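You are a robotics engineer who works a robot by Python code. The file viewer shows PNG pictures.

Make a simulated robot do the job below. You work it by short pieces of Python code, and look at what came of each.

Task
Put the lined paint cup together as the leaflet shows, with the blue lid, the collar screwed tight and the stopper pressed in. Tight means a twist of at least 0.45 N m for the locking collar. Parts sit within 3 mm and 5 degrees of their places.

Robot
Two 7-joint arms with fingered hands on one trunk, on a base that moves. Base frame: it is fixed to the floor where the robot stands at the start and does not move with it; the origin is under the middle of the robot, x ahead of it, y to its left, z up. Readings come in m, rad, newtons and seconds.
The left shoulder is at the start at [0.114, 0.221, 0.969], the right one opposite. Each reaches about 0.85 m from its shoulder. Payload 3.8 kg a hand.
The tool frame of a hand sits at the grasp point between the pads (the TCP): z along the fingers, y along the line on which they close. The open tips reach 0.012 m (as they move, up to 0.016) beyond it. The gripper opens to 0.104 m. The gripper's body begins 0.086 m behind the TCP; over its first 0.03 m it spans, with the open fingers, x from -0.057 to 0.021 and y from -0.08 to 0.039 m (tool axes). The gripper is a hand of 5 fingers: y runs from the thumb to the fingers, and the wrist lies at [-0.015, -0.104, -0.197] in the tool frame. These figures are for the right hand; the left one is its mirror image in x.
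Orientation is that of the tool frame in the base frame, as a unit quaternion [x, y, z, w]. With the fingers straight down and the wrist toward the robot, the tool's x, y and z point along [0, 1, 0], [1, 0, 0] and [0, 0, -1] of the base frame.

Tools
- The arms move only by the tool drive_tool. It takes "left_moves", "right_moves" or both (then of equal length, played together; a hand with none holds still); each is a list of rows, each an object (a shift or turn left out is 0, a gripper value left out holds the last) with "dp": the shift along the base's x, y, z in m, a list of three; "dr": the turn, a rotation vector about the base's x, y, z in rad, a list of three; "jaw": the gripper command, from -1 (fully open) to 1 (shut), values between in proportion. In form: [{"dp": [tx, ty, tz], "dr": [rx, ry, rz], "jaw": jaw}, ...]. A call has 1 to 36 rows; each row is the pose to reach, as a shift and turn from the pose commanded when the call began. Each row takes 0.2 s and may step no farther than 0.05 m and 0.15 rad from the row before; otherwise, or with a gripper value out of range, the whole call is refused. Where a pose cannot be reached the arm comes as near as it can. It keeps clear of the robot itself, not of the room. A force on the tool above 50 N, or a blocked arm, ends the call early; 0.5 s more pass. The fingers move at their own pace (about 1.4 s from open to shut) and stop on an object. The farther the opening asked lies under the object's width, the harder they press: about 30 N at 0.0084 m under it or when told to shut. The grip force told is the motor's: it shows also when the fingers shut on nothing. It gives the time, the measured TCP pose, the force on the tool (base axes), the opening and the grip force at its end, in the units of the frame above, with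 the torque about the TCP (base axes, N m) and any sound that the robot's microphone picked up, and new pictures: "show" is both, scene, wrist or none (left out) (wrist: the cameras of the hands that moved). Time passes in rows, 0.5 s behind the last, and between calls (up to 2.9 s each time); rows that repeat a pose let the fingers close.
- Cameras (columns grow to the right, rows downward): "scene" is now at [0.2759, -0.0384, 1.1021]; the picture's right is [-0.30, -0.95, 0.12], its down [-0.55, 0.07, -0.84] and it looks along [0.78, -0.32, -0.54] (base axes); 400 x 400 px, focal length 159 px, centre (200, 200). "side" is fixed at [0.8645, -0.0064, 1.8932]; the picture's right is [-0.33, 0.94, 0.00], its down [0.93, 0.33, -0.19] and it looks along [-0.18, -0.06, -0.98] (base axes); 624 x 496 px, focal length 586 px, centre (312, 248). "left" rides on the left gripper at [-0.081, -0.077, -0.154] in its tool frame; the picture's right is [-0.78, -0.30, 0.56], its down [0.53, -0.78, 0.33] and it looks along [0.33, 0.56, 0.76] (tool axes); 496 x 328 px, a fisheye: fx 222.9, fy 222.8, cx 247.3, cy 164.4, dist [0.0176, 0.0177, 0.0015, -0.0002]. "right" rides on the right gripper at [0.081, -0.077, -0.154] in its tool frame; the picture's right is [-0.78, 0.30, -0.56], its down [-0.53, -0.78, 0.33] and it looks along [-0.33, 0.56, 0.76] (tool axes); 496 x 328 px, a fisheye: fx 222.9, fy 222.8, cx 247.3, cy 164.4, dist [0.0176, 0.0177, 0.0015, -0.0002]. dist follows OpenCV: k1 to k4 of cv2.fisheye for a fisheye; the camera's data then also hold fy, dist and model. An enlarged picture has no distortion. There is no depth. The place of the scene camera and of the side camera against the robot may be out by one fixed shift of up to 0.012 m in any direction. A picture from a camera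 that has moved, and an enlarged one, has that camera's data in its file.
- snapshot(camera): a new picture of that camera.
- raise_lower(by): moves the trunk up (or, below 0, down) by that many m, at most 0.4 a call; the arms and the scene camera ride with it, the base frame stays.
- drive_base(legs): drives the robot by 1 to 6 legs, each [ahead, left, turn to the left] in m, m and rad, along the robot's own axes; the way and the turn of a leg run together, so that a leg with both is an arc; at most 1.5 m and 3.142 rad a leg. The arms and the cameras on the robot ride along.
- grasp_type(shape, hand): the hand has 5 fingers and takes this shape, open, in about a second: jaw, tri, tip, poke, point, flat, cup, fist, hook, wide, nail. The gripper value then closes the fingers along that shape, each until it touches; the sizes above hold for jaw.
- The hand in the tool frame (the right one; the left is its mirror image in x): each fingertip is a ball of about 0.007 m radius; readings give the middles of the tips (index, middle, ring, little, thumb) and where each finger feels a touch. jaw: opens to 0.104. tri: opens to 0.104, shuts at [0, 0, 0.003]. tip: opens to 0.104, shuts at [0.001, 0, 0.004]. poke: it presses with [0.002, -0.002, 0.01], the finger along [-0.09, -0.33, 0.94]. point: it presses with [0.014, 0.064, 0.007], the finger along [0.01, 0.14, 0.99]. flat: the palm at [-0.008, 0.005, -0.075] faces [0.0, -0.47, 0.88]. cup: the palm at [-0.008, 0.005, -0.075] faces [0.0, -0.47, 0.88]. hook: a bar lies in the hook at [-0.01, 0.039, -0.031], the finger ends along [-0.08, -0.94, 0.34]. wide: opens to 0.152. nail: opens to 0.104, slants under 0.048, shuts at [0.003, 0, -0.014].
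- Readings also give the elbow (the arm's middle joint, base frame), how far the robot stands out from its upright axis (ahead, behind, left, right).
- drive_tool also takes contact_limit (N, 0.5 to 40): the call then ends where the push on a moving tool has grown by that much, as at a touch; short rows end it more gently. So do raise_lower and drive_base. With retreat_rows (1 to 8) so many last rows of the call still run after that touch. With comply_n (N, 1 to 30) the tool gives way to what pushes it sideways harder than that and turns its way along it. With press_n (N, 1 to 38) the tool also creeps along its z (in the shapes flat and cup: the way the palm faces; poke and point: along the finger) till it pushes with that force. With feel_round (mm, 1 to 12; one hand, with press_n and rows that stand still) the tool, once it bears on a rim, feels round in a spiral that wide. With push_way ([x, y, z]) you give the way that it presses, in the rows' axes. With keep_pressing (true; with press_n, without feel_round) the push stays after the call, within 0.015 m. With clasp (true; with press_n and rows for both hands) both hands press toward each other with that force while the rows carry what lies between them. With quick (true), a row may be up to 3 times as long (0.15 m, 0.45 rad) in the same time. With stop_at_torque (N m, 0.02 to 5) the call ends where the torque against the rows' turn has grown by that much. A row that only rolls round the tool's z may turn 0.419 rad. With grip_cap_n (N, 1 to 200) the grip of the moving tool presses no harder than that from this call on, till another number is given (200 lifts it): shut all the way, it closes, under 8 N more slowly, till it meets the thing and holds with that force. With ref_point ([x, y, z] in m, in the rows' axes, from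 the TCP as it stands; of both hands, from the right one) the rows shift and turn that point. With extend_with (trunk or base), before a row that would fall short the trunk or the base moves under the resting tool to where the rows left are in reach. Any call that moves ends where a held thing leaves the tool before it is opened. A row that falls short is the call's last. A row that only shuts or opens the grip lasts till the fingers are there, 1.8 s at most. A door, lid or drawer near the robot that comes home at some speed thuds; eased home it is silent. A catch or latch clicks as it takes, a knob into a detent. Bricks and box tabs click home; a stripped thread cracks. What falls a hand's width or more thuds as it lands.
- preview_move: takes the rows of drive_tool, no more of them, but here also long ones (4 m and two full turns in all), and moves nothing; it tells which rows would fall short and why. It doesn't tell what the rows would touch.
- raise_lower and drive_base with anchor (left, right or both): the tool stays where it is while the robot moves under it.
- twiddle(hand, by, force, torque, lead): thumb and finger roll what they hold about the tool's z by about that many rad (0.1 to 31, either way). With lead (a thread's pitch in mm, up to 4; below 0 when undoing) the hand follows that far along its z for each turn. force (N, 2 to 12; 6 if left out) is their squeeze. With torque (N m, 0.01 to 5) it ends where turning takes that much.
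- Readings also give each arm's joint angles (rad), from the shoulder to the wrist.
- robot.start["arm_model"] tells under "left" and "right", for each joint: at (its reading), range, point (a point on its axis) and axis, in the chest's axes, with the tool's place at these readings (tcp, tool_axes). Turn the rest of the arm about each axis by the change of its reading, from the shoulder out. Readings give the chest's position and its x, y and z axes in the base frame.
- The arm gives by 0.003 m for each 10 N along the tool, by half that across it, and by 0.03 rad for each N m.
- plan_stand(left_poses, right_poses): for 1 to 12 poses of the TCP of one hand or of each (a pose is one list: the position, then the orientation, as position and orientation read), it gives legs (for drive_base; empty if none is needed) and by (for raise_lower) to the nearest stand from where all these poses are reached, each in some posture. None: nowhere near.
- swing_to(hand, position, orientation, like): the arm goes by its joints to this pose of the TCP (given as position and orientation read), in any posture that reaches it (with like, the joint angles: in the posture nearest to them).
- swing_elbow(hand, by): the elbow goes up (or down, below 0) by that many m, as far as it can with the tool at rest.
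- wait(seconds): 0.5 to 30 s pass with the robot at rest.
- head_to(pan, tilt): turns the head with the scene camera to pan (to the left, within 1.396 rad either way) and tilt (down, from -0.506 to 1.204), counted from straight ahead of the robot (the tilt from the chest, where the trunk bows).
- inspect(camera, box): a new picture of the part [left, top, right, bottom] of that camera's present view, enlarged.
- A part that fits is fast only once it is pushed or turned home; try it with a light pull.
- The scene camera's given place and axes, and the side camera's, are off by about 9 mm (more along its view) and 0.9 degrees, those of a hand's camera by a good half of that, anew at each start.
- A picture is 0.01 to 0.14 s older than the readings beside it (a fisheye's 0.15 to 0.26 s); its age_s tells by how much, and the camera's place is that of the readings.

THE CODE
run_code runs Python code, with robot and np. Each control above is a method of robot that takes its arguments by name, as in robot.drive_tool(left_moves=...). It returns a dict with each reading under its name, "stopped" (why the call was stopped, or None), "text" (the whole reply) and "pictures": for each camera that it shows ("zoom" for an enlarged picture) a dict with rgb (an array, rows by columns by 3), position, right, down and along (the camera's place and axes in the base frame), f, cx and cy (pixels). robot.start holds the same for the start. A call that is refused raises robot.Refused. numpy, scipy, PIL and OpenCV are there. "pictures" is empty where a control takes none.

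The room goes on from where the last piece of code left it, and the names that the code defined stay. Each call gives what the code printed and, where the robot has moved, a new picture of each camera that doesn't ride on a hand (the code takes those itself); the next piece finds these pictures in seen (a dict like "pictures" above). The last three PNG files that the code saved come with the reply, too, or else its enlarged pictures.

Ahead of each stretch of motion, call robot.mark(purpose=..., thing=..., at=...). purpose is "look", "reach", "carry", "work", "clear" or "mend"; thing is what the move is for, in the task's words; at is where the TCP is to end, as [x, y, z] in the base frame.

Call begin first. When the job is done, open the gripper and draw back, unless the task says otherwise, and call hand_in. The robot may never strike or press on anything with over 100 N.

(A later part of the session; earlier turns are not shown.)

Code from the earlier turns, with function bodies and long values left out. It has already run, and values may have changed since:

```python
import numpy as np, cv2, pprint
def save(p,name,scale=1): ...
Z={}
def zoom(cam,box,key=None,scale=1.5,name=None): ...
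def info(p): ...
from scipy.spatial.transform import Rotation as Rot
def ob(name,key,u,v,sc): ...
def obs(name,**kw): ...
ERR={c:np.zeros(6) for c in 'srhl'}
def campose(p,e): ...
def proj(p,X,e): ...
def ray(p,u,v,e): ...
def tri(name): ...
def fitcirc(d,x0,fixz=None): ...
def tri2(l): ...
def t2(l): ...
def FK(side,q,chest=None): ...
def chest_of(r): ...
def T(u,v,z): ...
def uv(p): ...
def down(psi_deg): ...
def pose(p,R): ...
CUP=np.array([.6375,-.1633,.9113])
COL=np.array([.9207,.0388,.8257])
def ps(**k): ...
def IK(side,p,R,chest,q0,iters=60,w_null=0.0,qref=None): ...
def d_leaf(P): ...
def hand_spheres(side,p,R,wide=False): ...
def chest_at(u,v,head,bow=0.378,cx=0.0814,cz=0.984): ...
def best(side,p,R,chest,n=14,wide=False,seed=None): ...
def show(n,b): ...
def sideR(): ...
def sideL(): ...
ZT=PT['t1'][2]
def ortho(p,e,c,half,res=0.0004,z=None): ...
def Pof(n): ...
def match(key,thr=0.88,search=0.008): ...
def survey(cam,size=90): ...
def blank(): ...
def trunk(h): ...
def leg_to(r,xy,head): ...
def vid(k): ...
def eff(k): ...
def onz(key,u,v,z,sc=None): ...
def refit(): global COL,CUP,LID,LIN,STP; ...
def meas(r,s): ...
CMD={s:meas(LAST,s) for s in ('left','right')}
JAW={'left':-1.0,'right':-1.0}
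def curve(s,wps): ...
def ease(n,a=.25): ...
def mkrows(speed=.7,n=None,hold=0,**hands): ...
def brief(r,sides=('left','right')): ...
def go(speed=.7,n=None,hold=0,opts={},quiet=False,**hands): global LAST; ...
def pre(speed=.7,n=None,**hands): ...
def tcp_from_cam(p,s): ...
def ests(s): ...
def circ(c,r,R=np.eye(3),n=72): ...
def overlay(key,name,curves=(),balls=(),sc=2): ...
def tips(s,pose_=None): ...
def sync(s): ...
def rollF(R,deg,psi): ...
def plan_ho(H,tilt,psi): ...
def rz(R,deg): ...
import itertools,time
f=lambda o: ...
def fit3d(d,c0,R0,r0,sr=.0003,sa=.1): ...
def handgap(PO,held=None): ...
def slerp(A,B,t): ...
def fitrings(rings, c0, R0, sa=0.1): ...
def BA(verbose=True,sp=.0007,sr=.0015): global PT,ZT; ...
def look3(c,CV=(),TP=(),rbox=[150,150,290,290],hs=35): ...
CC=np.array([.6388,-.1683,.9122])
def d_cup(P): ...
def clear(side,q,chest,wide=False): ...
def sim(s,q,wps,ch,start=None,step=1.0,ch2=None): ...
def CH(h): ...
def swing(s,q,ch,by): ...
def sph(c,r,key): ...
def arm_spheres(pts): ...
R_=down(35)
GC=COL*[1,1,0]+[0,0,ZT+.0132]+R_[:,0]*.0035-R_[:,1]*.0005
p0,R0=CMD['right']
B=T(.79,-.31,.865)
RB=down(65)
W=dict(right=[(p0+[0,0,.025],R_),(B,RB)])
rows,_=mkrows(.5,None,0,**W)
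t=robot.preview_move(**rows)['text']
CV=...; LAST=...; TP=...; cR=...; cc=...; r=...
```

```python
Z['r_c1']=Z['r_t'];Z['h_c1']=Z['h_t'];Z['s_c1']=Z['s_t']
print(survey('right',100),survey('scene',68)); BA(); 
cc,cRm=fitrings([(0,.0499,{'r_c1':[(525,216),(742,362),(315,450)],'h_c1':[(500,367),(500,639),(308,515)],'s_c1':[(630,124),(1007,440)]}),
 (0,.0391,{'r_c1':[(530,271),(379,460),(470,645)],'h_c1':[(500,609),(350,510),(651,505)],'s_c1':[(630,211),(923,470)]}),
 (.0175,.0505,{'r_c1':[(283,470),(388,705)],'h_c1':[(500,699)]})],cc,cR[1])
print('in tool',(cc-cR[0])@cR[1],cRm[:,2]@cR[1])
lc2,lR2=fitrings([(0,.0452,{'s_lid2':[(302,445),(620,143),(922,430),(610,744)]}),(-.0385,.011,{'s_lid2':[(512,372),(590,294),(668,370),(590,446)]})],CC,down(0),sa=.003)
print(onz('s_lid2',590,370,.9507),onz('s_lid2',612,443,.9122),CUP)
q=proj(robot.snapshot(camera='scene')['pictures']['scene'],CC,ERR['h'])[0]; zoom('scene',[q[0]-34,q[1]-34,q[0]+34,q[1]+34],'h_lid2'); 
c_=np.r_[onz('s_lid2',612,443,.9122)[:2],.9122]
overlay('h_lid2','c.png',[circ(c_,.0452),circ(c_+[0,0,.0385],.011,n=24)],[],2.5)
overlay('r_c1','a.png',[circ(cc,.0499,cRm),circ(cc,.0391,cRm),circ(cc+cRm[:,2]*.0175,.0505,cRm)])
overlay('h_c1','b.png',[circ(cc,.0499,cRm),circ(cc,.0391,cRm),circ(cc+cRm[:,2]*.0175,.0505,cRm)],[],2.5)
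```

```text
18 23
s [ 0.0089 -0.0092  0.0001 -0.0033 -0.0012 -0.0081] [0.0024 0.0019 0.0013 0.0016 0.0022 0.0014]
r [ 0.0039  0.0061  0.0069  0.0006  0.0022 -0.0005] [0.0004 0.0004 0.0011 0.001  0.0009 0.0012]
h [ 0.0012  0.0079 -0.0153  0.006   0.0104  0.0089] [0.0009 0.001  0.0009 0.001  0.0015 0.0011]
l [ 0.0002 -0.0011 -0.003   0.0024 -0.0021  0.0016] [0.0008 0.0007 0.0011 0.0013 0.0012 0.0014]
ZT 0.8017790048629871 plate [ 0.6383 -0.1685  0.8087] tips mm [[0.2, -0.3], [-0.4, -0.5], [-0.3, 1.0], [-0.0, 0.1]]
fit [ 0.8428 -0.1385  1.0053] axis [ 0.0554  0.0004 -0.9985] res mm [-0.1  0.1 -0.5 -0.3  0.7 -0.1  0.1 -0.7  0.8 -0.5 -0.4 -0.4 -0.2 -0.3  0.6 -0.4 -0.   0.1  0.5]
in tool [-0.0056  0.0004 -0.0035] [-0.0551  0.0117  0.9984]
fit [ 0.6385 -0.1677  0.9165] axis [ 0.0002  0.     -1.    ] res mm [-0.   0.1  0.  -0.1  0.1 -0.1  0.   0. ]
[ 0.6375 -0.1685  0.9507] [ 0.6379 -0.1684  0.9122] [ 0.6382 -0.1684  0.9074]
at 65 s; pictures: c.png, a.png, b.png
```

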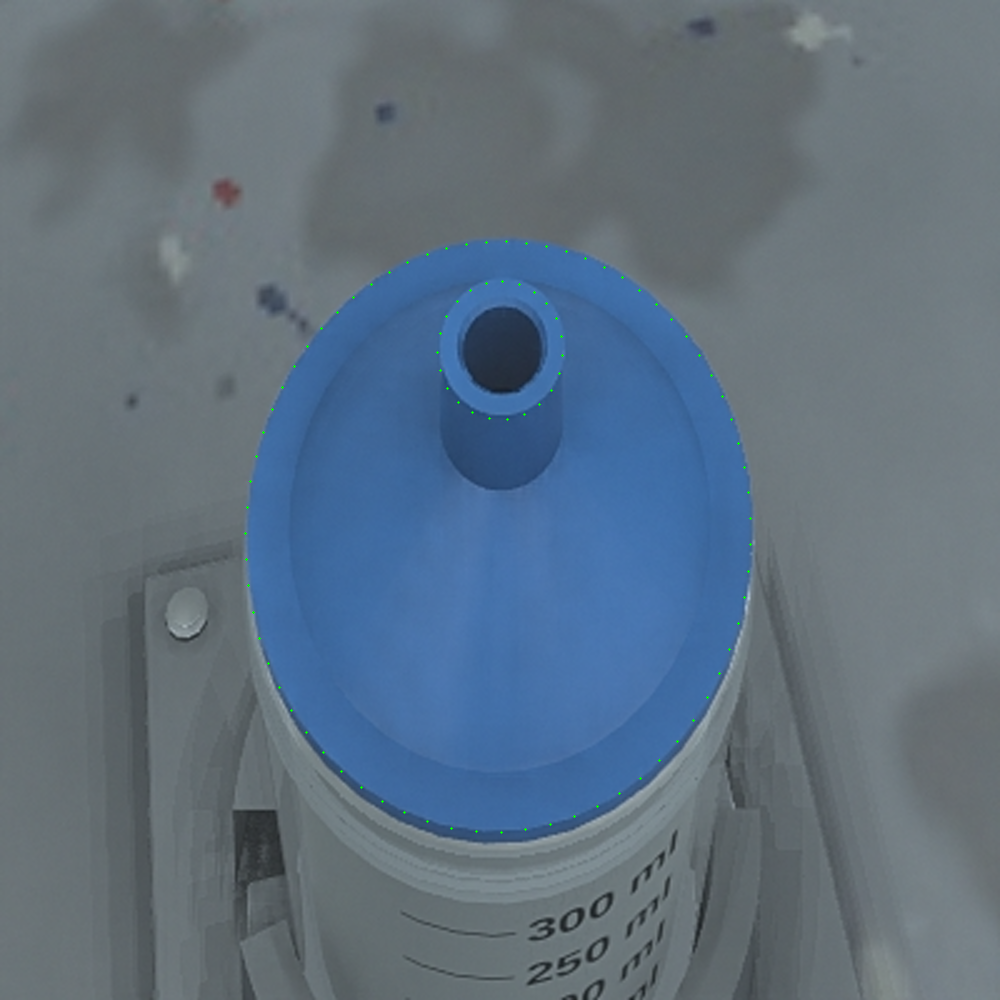

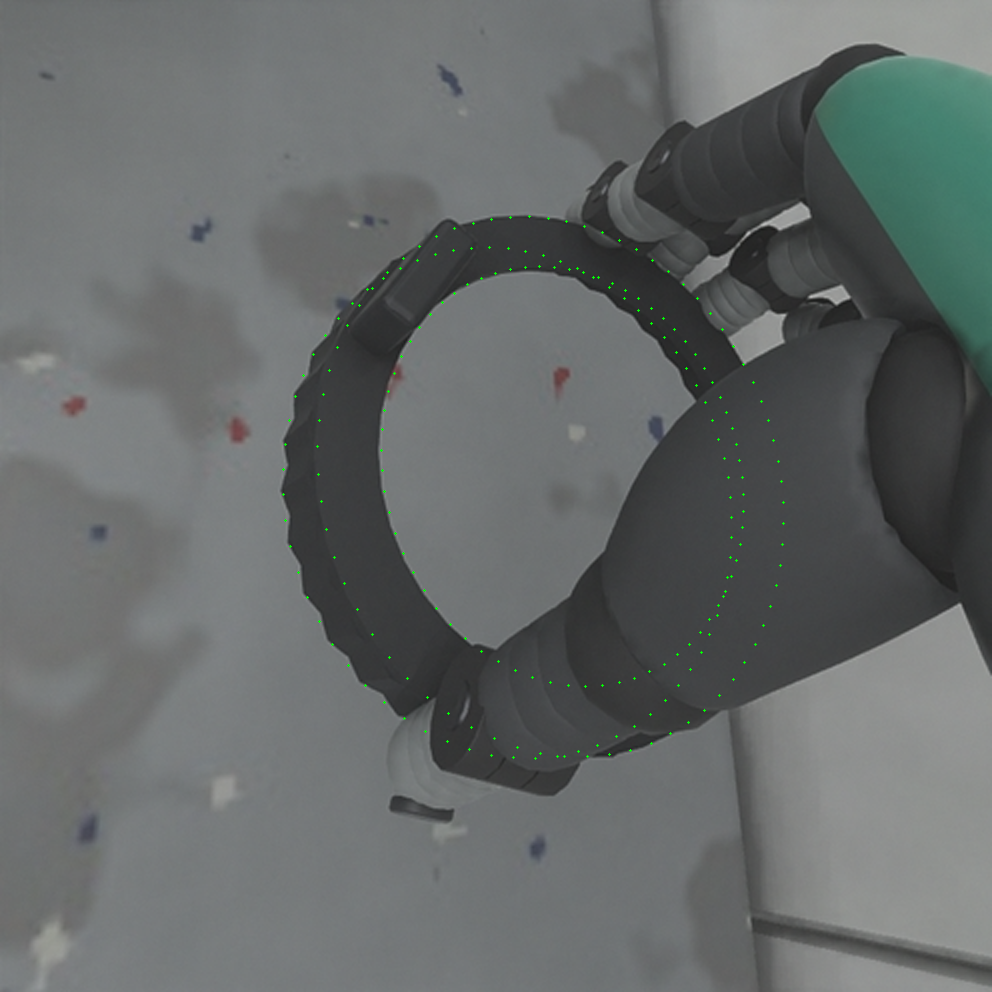

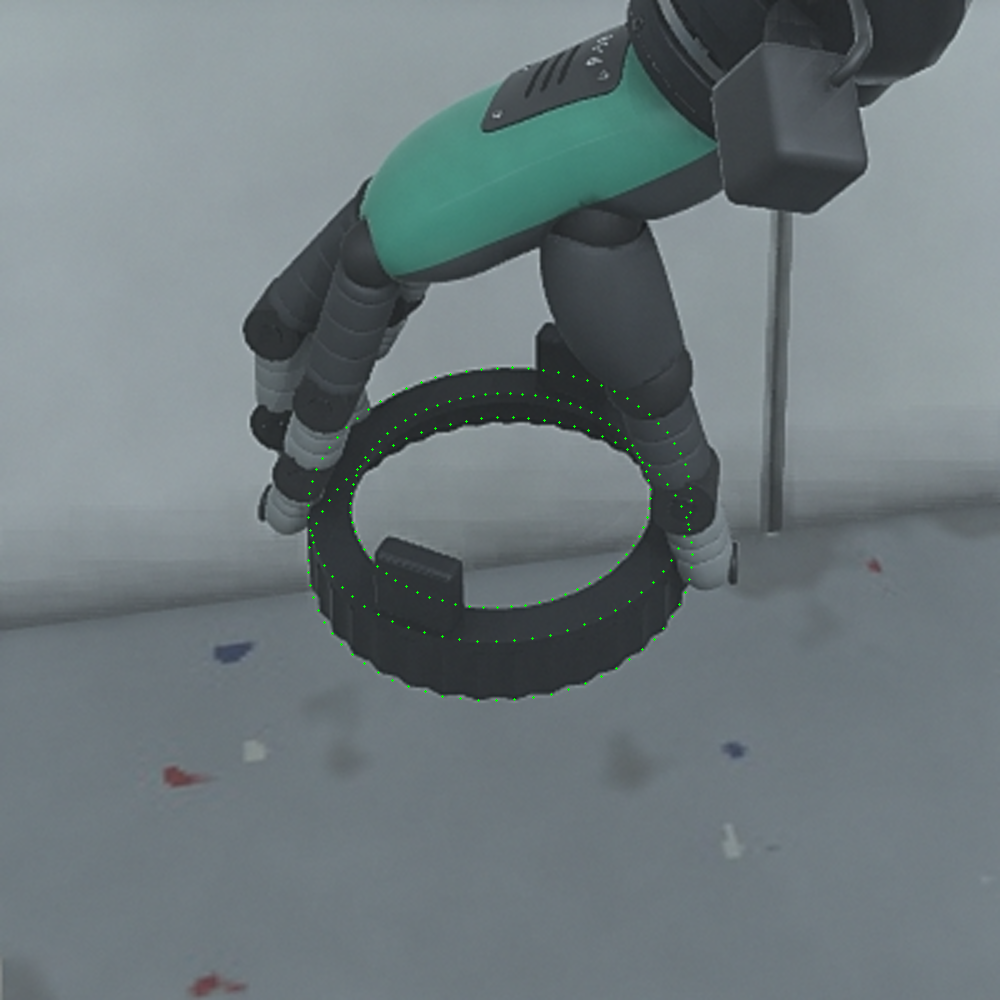

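```python
AX=np.array([.638,-.1684]); ZL=.9122
def inhand(c,Rc,tool):
    a=Rc[:,2]@tool[1]; v=np.cross([0,0,1],a); Rr=Rot.from_rotvec(v/np.linalg.norm(v)*np.arccos(a[2])).as_matrix(); return (c-tool[0])@tool[1],Rr
PCT,RCT=inhand(cc,cRm,cR)
def toolfor(z,psi,xy=None):
    Rt=down(psi)@RCT.T; return np.r_[AX if xy is None else xy,z]-Rt@PCT,Rt
W=dict(right=[toolfor(.995,100,AX+[.05,.005]),toolfor(.985,115),toolfor(.940,115)])
q,o=sim('right',np.array(LAST['right_joint angles']),W['right'],chest_of(LAST)); print(o)
print(sim('right',q,[toolfor(.918,115),toolfor(.918,50),toolfor(.918,-15)],chest_of(LAST),start=W['right'][-1])[1])
rows,_=mkrows(.6,None,0,**W); t=robot.preview_move(**rows)['text']; print(t.split('\n')[0],len(rows['right_moves']))
if t.startswith('every row'):
    robot.mark(purpose="carry",thing="locking collar",at=[float(a) for a in toolfor(.919,115)[0]])
    r=go(speed=.6,**W); cR=ests('right'); TP=tips('right',cR)
    cc=cR[0]+cR[1]@PCT; cRm=cR[1]@RCT; CV=[circ(cc,.0499,cRm),circ(cc,.0391,cRm),circ(np.r_[AX,ZL+.0385],.011,n=24)]
    print(survey('right',100),survey('scene',68)); BA(False)
    look3(cc,CV,[],rbox=[135,120,305,290])
```

```text
trav 1.077 marg 0.264 err 0.000 leaf 0.023 wall 0.191 head 0.337 cup 0.145 next 0.129 elb [ 0.41 -0.59  1.05] q [ 0.69  0.68 -0.61  1.76  1.53 -1.68 -1.09]
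trav 3.169 marg 0.206 err 0.000 leaf 0.036 wall 0.311 head 0.252 cup 0.125 next 0.130 elb [ 0.32 -0.54  0.97] q [ 0.29  0.46 -0.62  2.25 -0.03 -1.8   1.1 ]
every row is in reach 15
t 65.3 stopped: stopped in row 2 (right hand): the held thing left the tool; the commanded pose is now the measured one
   right_position: [0.8368, -0.139, 1.0024]
   right_orientation: [0.106, 0.994, 0.001, 0.0]
   right_force: [0.3, 0.4, -0.3]
   right_wrist_torque: [-0.02, 0.02, 0.01]
   right_gripper_width: 0.0765
   right_grip_force: 0.1
   right_shape: wide
   right_fingertips: [[0.0055, 0.0496, 0.0035], [-0.0113, 0.0397, 0.004], [-0.0273, 0.0419, 0.0003], [-0.0429, 0.0462, -0.0142], [0.0, -0.0446, 0.0025]]
   right_joint angles: [1.038, 0.508, -0.581, 1.241, 1.211, -1.414, -0.637]
   right_elbow: [0.5678, -0.4234, 1.1033]
   right joints allow a turn about the tool's z of: [2.793, -0.698]
   chest position: [0.1962, -0.1905, 1.2311]
   heard: thud
   stopped in row 2 (right hand): the held thing left the tool; the commanded pose is now the measured one
cmd [ 0.8368 -0.139   1.0024] read [ 0.8368 -0.139   1.0024] fk [ 0.8376 -0.1382  1.0017] cam [ 0.8368 -0.1378  1.0026]
rot vs cmd [0. 0. 0.] [-0.0012 -0.0002 -0.0022] [-0.0029 -0.0009  0.0008]
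21 22
at 68 s; pictures: scene, side, a.png, c.png, b.png
```

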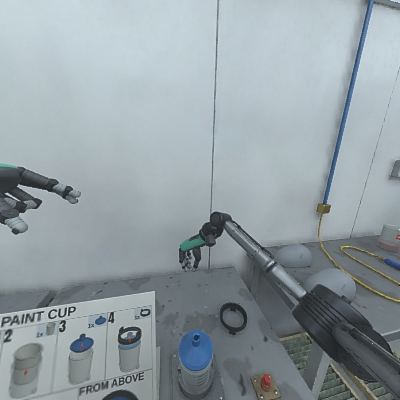

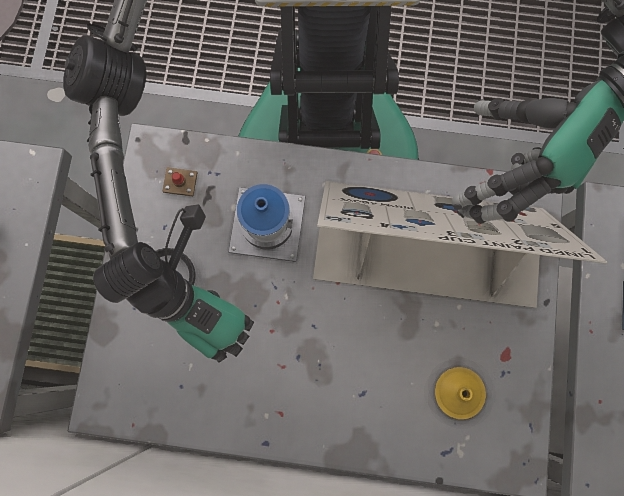

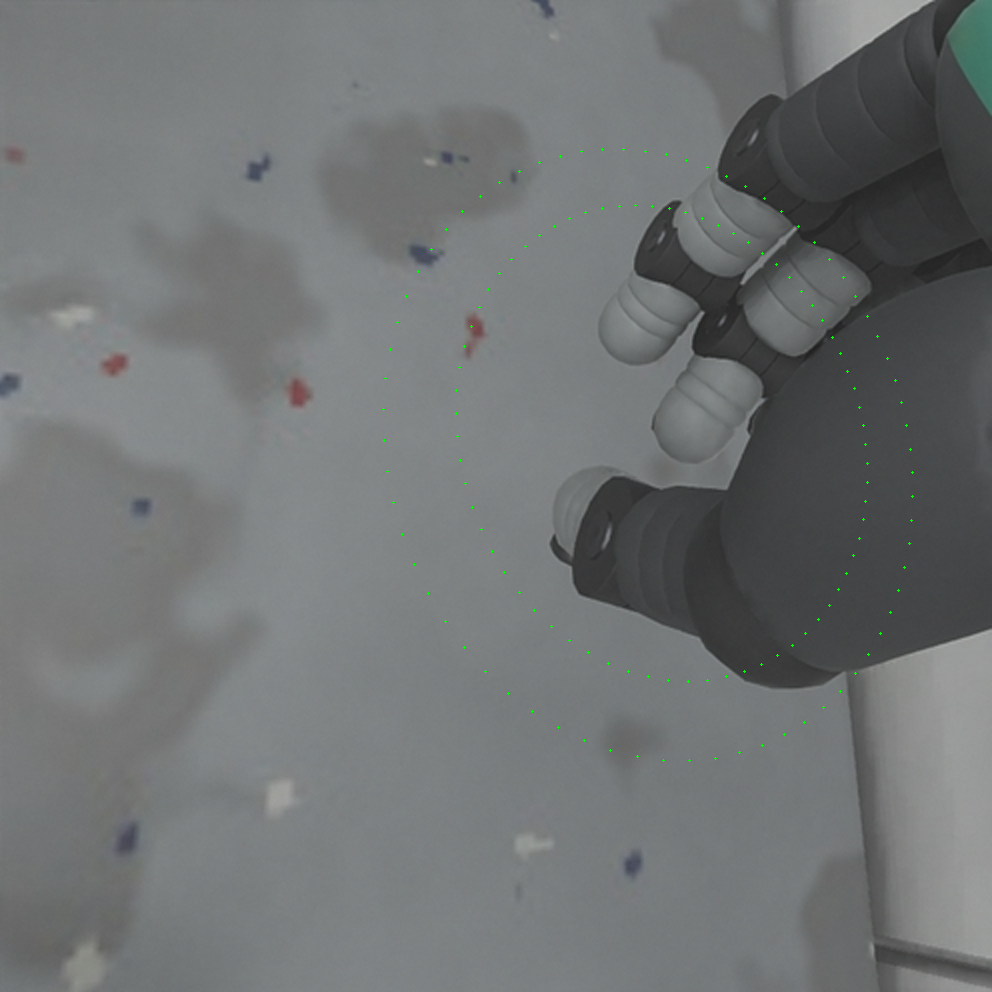

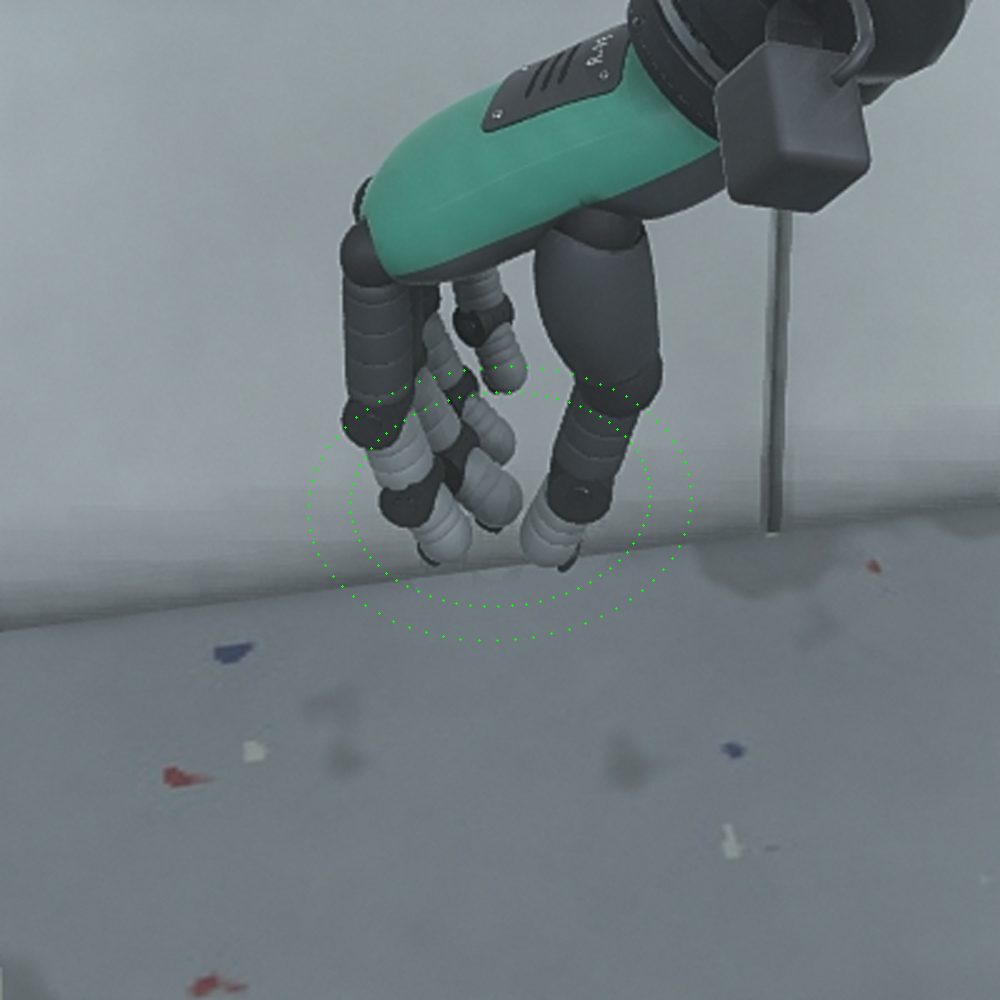

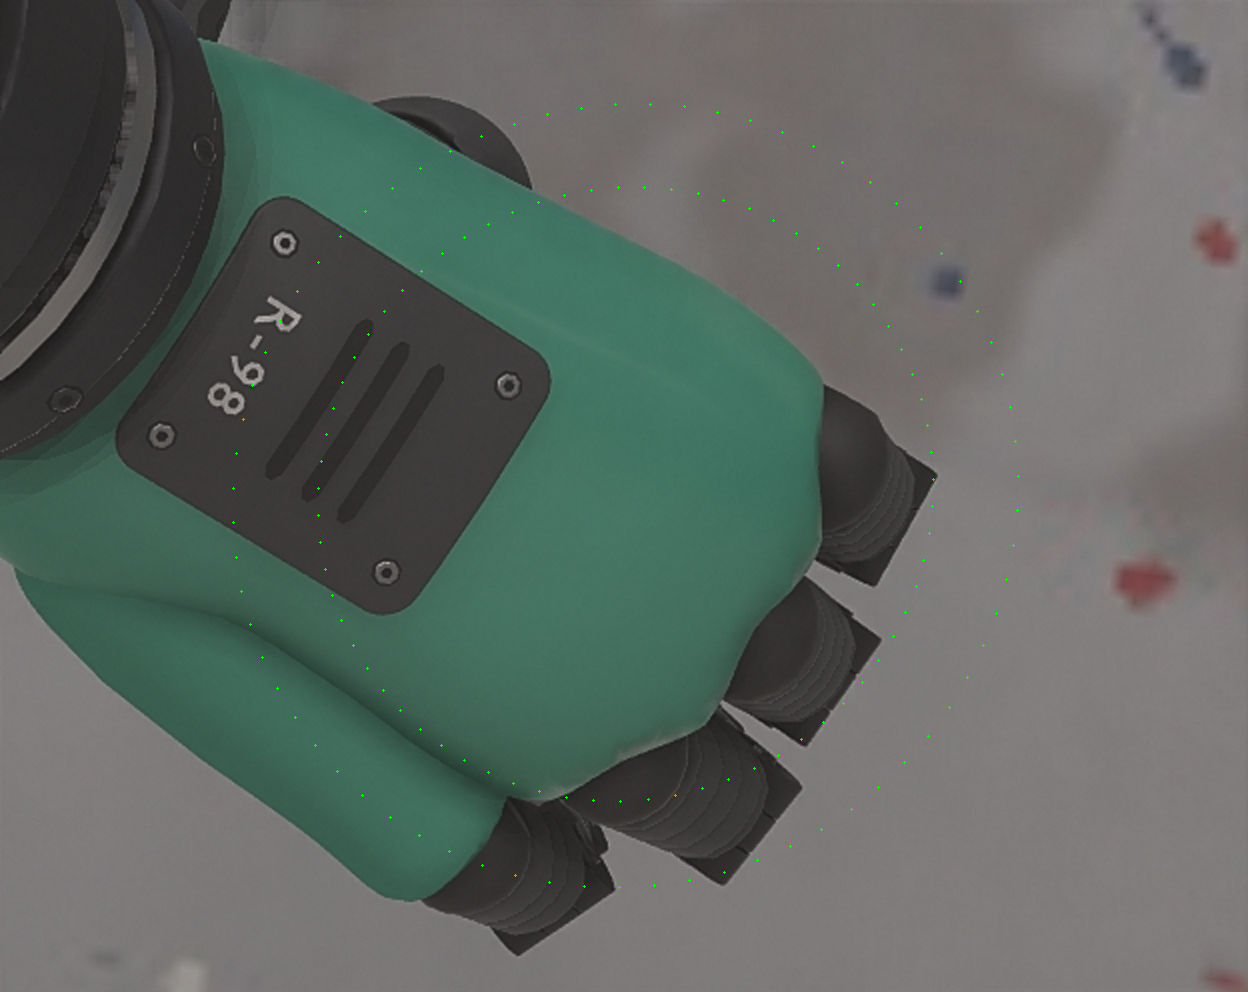

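```python
print(rows['right_moves'][:3])
p=robot.snapshot(camera='right')['pictures']['right']; save(p,'a.png',2)
zoom('scene',[200,285,268,353],'h_d',2.5,'c.png'); zoom('side',[125,225,229,309],'s_d',2,'b.png')
print(onz('s_full',172,268,.82,1))
```

```text
[{'dp': [-0.006703564757050584, -0.0013862327256712048, -4.836161391486016e-05], 'dr': [-0.000629874657306936, 0.0019754868285167424, 0.022218264040401316], 'jaw': 1.0}, {'dp': [-0.018956315338931162, -0.003897612620029939, -0.00023220377096455636], 'dr': [-0.0018019199057135134, 0.005651392699301063, 0.0635611097864645], 'jaw': 1.0}, {'dp': [-0.03636769420146779, -0.007410287889602324, -0.0007054903253389533], 'dr': [-0.003516135745219733, 0.011027717612352958, 0.12402853723818966], 'jaw': 1.0}]
[ 0.7801 -0.3029  0.82  ]
at 68 s; pictures: a.png, c.png, b.png
```

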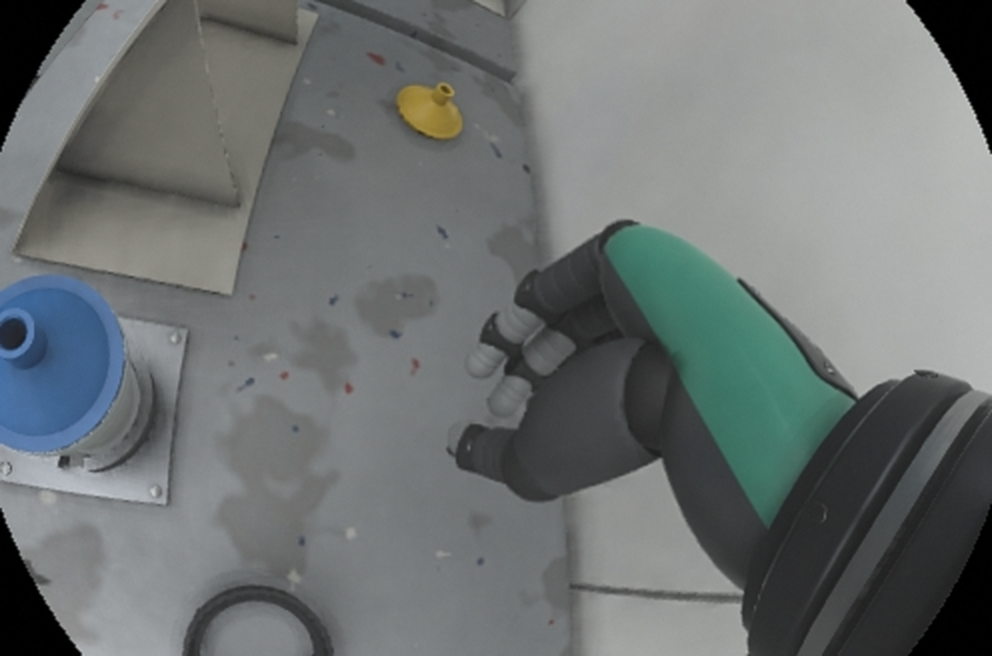

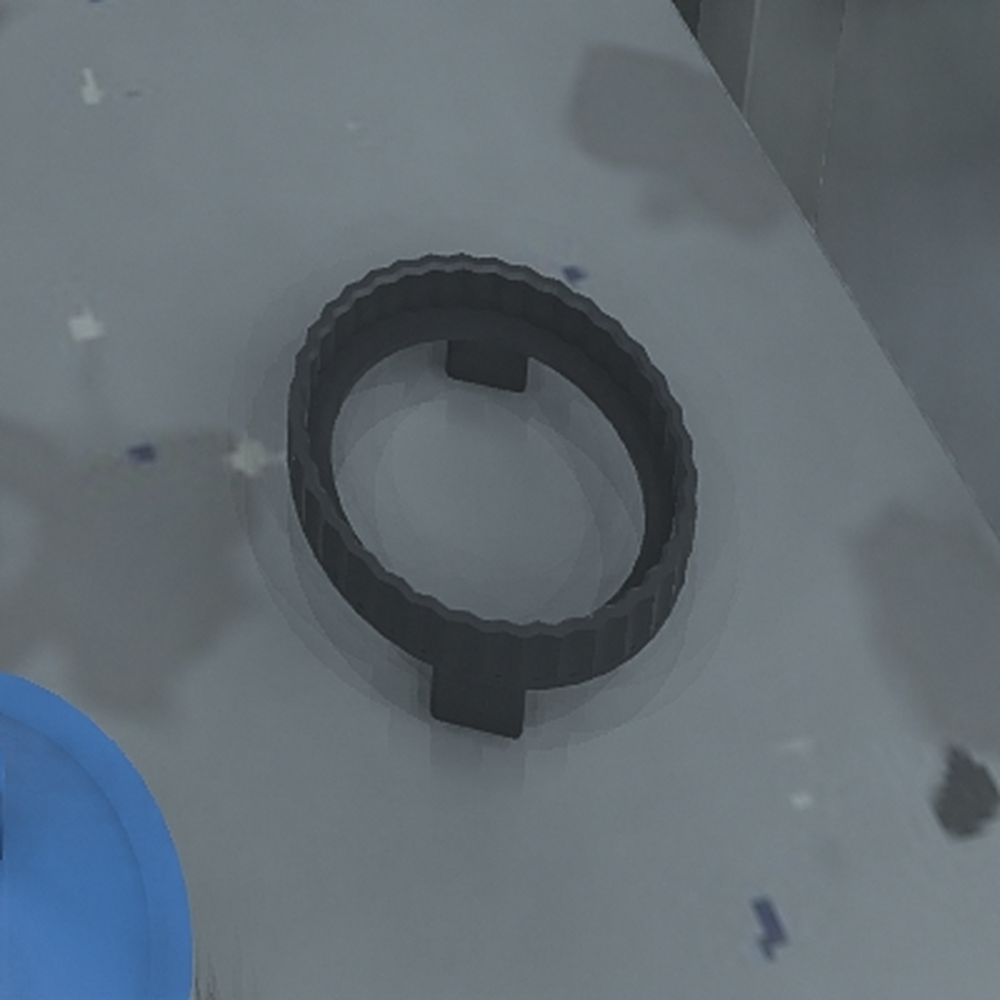

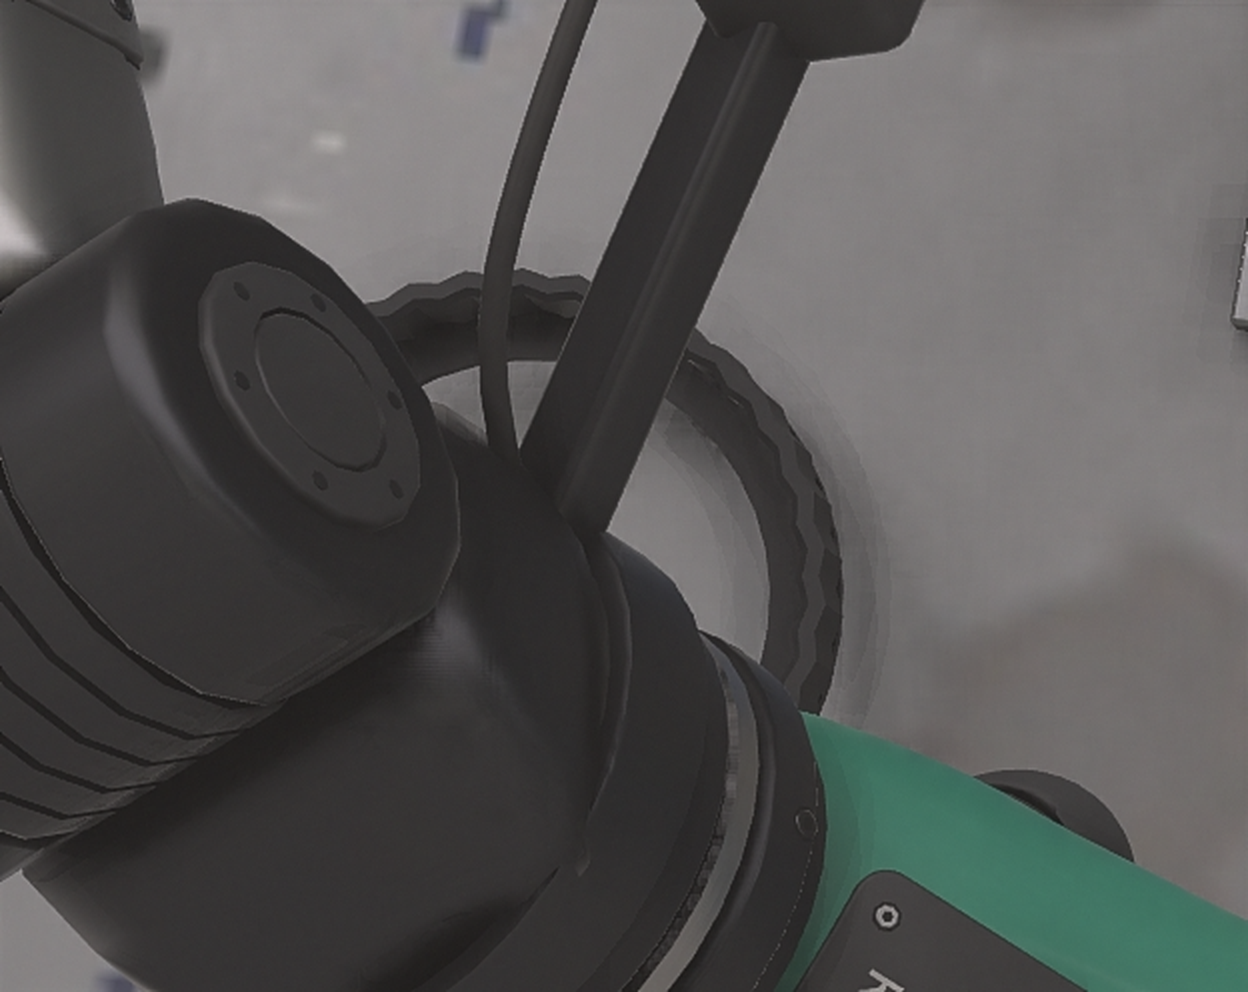

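```python
zoom('right',[80,268,180,328],'r_d',2,'a.png'); print(match('h_d'),match('s_d') if False else '')
n1=onz('h_d',477,727,ZT); n2=onz('h_d',487,383,ZT); print('near outer edge',n1,onz('h_d',432,716,ZT),onz('h_d',521,738,ZT),'far inner edge',n2,onz('h_d',446,376,ZT),onz('h_d',526,392,ZT))
dc,dR=fitrings([(0,.0504,{'h_d':[(460,254),(696,490),(297,380),(620,333),(350,290)],'s_d':[(520,268),(370,303),(730,345)]}),
 (.0175,.0499,{'h_d':[(545,689),(360,610),(620,665)]}),(.0145,.0391,{'h_d':[(332,450),(644,510),(470,338)],'s_d':[(520,360),(768,600)]})],np.array([.78,-.30,ZT+.036]),down(0),sa=.01)
print(uv(dc))
overlay('h_d','b.png',[circ(dc,.0504,dR),circ(dc+dR[:,2]*.0175,.0499,dR),circ(dc+dR[:,2]*.016,.0391,dR)],[],2.5)
```

```text
2 
near outer edge [ 0.7509 -0.2938  0.8015] [ 0.7531 -0.2834  0.8015] [ 0.7486 -0.3038  0.8015] far inner edge [ 0.8391 -0.313   0.8015] [ 0.8409 -0.302   0.8015] [ 0.8367 -0.3232  0.8015]
fit [ 0.7967 -0.3035  0.8366] axis [-0.0115  0.0141 -0.9998] res mm [-1.   0.3  1.2  1.2  0.9 -0.1  0.5 -1.4  0.2  1.   0.5 -0.1  0.1  0.3  0.5  0. ]
[ 0.7157 -0.4633  0.8366]
at 68 s; pictures: a.png, b.png
```

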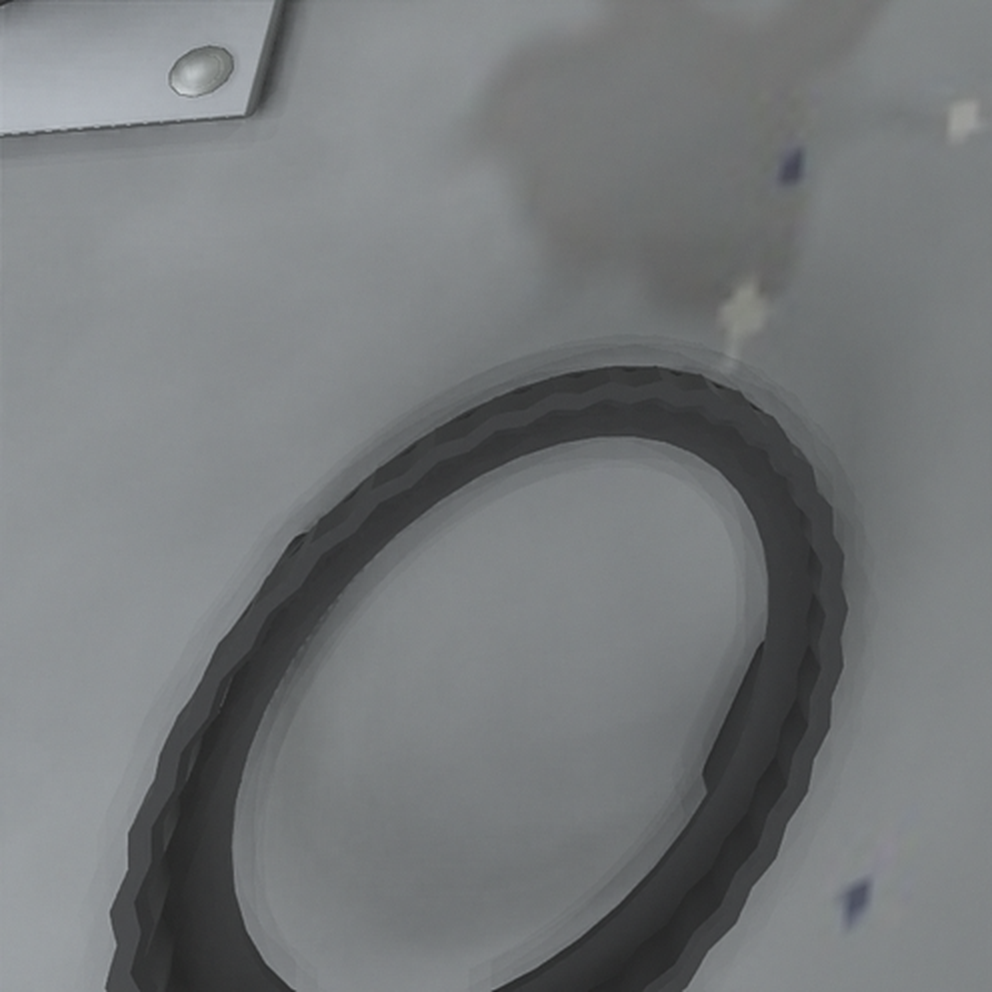

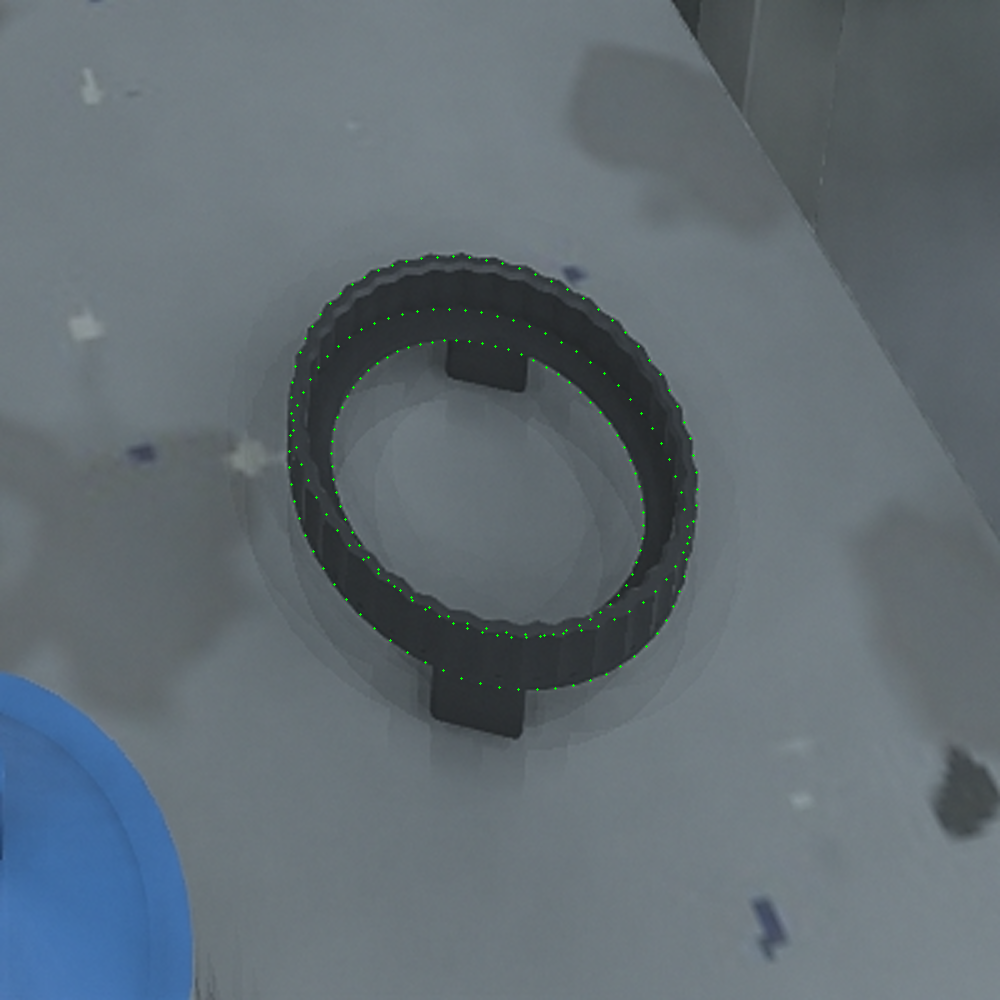

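```python
sync('right'); sync('left')
PS=-24.4; Rp=down(PS); DC=np.array([.7975,-.3037,0]); GT=DC-Rp[:,1]*.0447+[0,0,ZT+.015]
ch=chest_of(LAST); qR=np.array(LAST['right_joint angles']); qL=np.array(LAST['left_joint angles'])
W=dict(right=[(GT+T(.02,.01,.10),down(0),0.3),(GT+[0,0,.045],Rp,0.42)])
q,o=sim('right',qR,W['right']+[(GT,Rp)],ch); print(o)
H_,rh=hand_spheres('right',GT,Rp); print('hand-cup',(d_cup(H_)-rh).round(3))
res=[]
for H,tilt,psi,rho in itertools.product([(.68,-.31,1.2),(.70,-.31,1.22),(.70,-.35,1.2)],[90,100,110],[-5,8],[0,15,30]):
    RR=rz(rollF(down(psi),tilt,psi),rho); RL=np.array([-RR[:,0],RR[:,1],-RR[:,2]]).T
    pR=T(*H)-RR[:,1]*.0447; pL=T(*H)+RR[:,1]*.0447+RR[:,2]*.008
    q1,o1=sim('right',q,[(GT+[0,0,.06],Rp),(GT+[0,0,.16],down(PS+10)),(pR,RR)],ch,start=(GT,Rp),step=1.5)
    q2,o2=sim('left',qL,[(pL+RR[:,2]*.04,RL),(pL,RL)],ch,step=1.5)
    v=lambda o,k:float(o.split(k+' ')[1].split()[0])
    res.append((v(o1,'trav')+v(o2,'trav')-5*min(v(o1,'marg'),.4)-5*min(v(o2,'marg'),.4)+300*(v(o1,'err')+v(o2,'err'))-60*min(v(o2,'leaf'),.05),H,tilt,psi,rho,o1,o2))
res.sort(key=lambda x:x[0])
for x in res[:4]: print(x[:5]); print('  ',x[5]); print('  ',x[6])
rows,_=mkrows(.75,None,0,**W); t=robot.preview_move(**rows)['text']; print(t.split('\n')[0],len(rows['right_moves'])); blank()
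```

```text
trav 2.731 marg 0.491 err 0.000 leaf 0.122 wall 0.159 head 0.342 cup 0.063 next 0.136 elb [ 0.31 -0.62  1.01] q [ 0.24  0.75 -0.5   1.89  0.15 -1.38  1.18]
hand-cup [0.031 0.067 0.052 0.061 0.094 0.07  0.066 0.164 0.18  0.189 0.156 0.174]
(-3.056, (0.7, -0.31, 1.22), 90, 8, 0)
   trav 2.218 marg 0.363 err 0.000 leaf 0.121 wall 0.270 head 0.315 cup 0.105 next 0.136 elb [ 0.34 -0.52  0.97] q [ 0.36  0.31  0.28  2.07  1.47 -1.24  0.93]
   trav 1.541 marg 0.511 err 0.000 leaf 0.078 wall 0.202 head 0.276 cup 0.247 next 0.458 elb [0.38 0.04 1.04] q [ 0.84  0.11 -0.63  1.64  0.84 -0.62  1.38]
(-2.999, (0.7, -0.31, 1.22), 100, 8, 0)
   trav 2.366 marg 0.363 err 0.000 leaf 0.121 wall 0.270 head 0.315 cup 0.105 next 0.136 elb [ 0.33 -0.5   0.96] q [ 0.3   0.21  0.3   2.07  1.53 -1.17  0.9 ]
   trav 1.450 marg 0.567 err 0.000 leaf 0.111 wall 0.202 head 0.273 cup 0.277 next 0.463 elb [0.4  0.06 1.07] q [ 0.97  0.17 -0.69  1.64  0.82 -0.76  1.44]
(-2.9720000000000004, (0.68, -0.31, 1.2), 100, 8, 15)
   trav 2.339 marg 0.373 err 0.000 leaf 0.121 wall 0.270 head 0.316 cup 0.109 next 0.137 elb [ 0.33 -0.5   0.96] q [ 0.3   0.22  0.34  2.14  1.45 -1.33  1.21]
   trav 1.554 marg 0.612 err 0.000 leaf 0.093 wall 0.225 head 0.270 cup 0.271 next 0.439 elb [0.39 0.07 1.06] q [ 0.95  0.22 -0.73  1.74  0.78 -0.92  1.74]
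(-2.9619999999999997, (0.68, -0.31, 1.2), 90, 8, 0)
   trav 2.247 marg 0.361 err 0.000 leaf 0.121 wall 0.270 head 0.315 cup 0.105 next 0.136 elb [ 0.32 -0.52  0.96] q [ 0.26  0.3   0.31  2.14  1.49 -1.22  0.9 ]
   trav 1.596 marg 0.528 err 0.000 leaf 0.064 wall 0.222 head 0.271 cup 0.230 next 0.446 elb [0.36 0.05 1.02] q [ 0.75  0.13 -0.62  1.72  0.8  -0.62  1.39]
every row is in reach 18
at 68 s; pictures: scene, side, z.png
```

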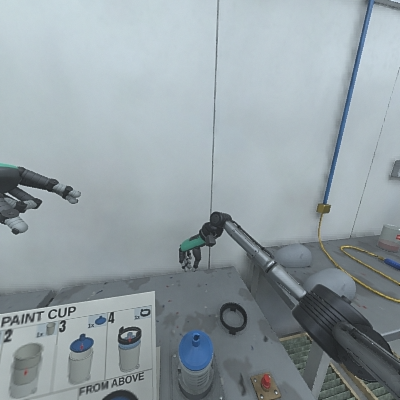

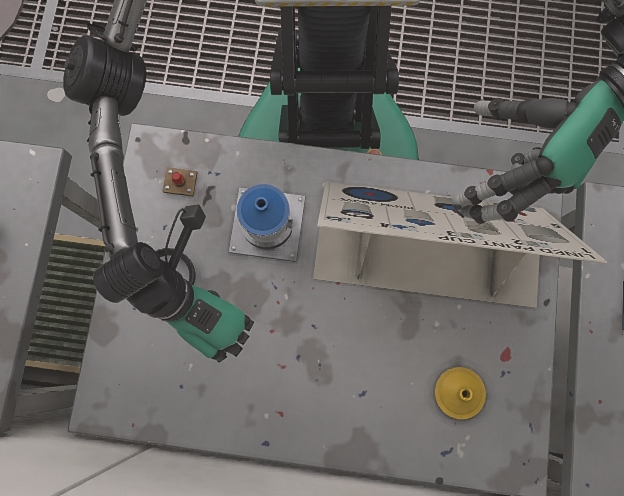

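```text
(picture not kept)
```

```python
robot.mark(purpose="mend",thing="locking collar",at=[float(a) for a in GT])
r=robot.grasp_type(shape="tri",hand="right"); JAW['right']=-1.0
r=go(speed=.75,**W); cR=ests('right'); TP=tips('right',cR)[[0,1,4]]
def tabbox(c,R,s,top):  # outline of a tab on collar frame (c top centre, R z toward skirt, y along tabs)
    pts=[]
    for z in ([-.018,0] ):
        cs=[(-.0115,.0406),(.0115,.0406),(.0115,.049),(-.0115,.049),(-.0115,.0406)]
        for a,b in zip(cs[:-1],cs[1:]):
            for t in np.linspace(0,1,8): pts.append([a[0]+(b[0]-a[0])*t,s*(a[1]+(b[1]-a[1])*t),z])
    return c+np.array(pts)@R.T
def collar_cv(c,R): return [circ(c,.0499,R),circ(c,.0391,R),circ(c+R[:,2]*.0175,.0504,R),tabbox(c,R,1,0),tabbox(c,R,-1,0)]
Rup=np.array([-Rp[:,0],Rp[:,1],-Rp[:,2]]).T; cup_=DC+[0,0,ZT+.018]
look3(cup_,collar_cv(cup_,Rup),TP,rbox=[160,110,310,260],hs=34)
```

```text
right err mm [-0.1  0.1 -0.8] rot [ 0.004 -0.002 -0.006]
t 72.8 stopped: None
   right_position: [0.7537, -0.294, 0.8607]
   right_orientation: [0.781, 0.625, 0.002, -0.001]
   right_force: [0.1, 0.3, -0.2]
   right_wrist_torque: [0.02, 0.01, -0.02]
   right_gripper_width: 0.0318
   right_grip_force: 0.0
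   right_shape: tri
   right_fingertips: [[0.0077, 0.0219, 0.004], [-0.0091, 0.0236, 0.0036], [-0.0251, -0.0076, -0.0553], [-0.0375, -0.0088, -0.061], [0.0002, -0.023, 0.0022]]
   right_joint angles: [0.265, 0.763, -0.438, 1.979, 0.197, -1.487, 1.148]
   right_elbow: [0.442, -0.5399, 1.0195]
   right joints allow a turn about the tool's z of: [2.967, -4.014]
   chest position: [0.195, -0.1906, 1.231]
cmd [ 0.7538 -0.2941  0.8615] read [ 0.7537 -0.294   0.8607] fk [ 0.7529 -0.294   0.8615] cam [ 0.7546 -0.2924  0.8614]
rot vs cmd [ 0.0041 -0.0019 -0.0056] [ 0.0031 -0.0032 -0.0068] [ 0.0048 -0.0024 -0.0054]
at 73 s; pictures: scene, side, a.png, c.png, b.png
```

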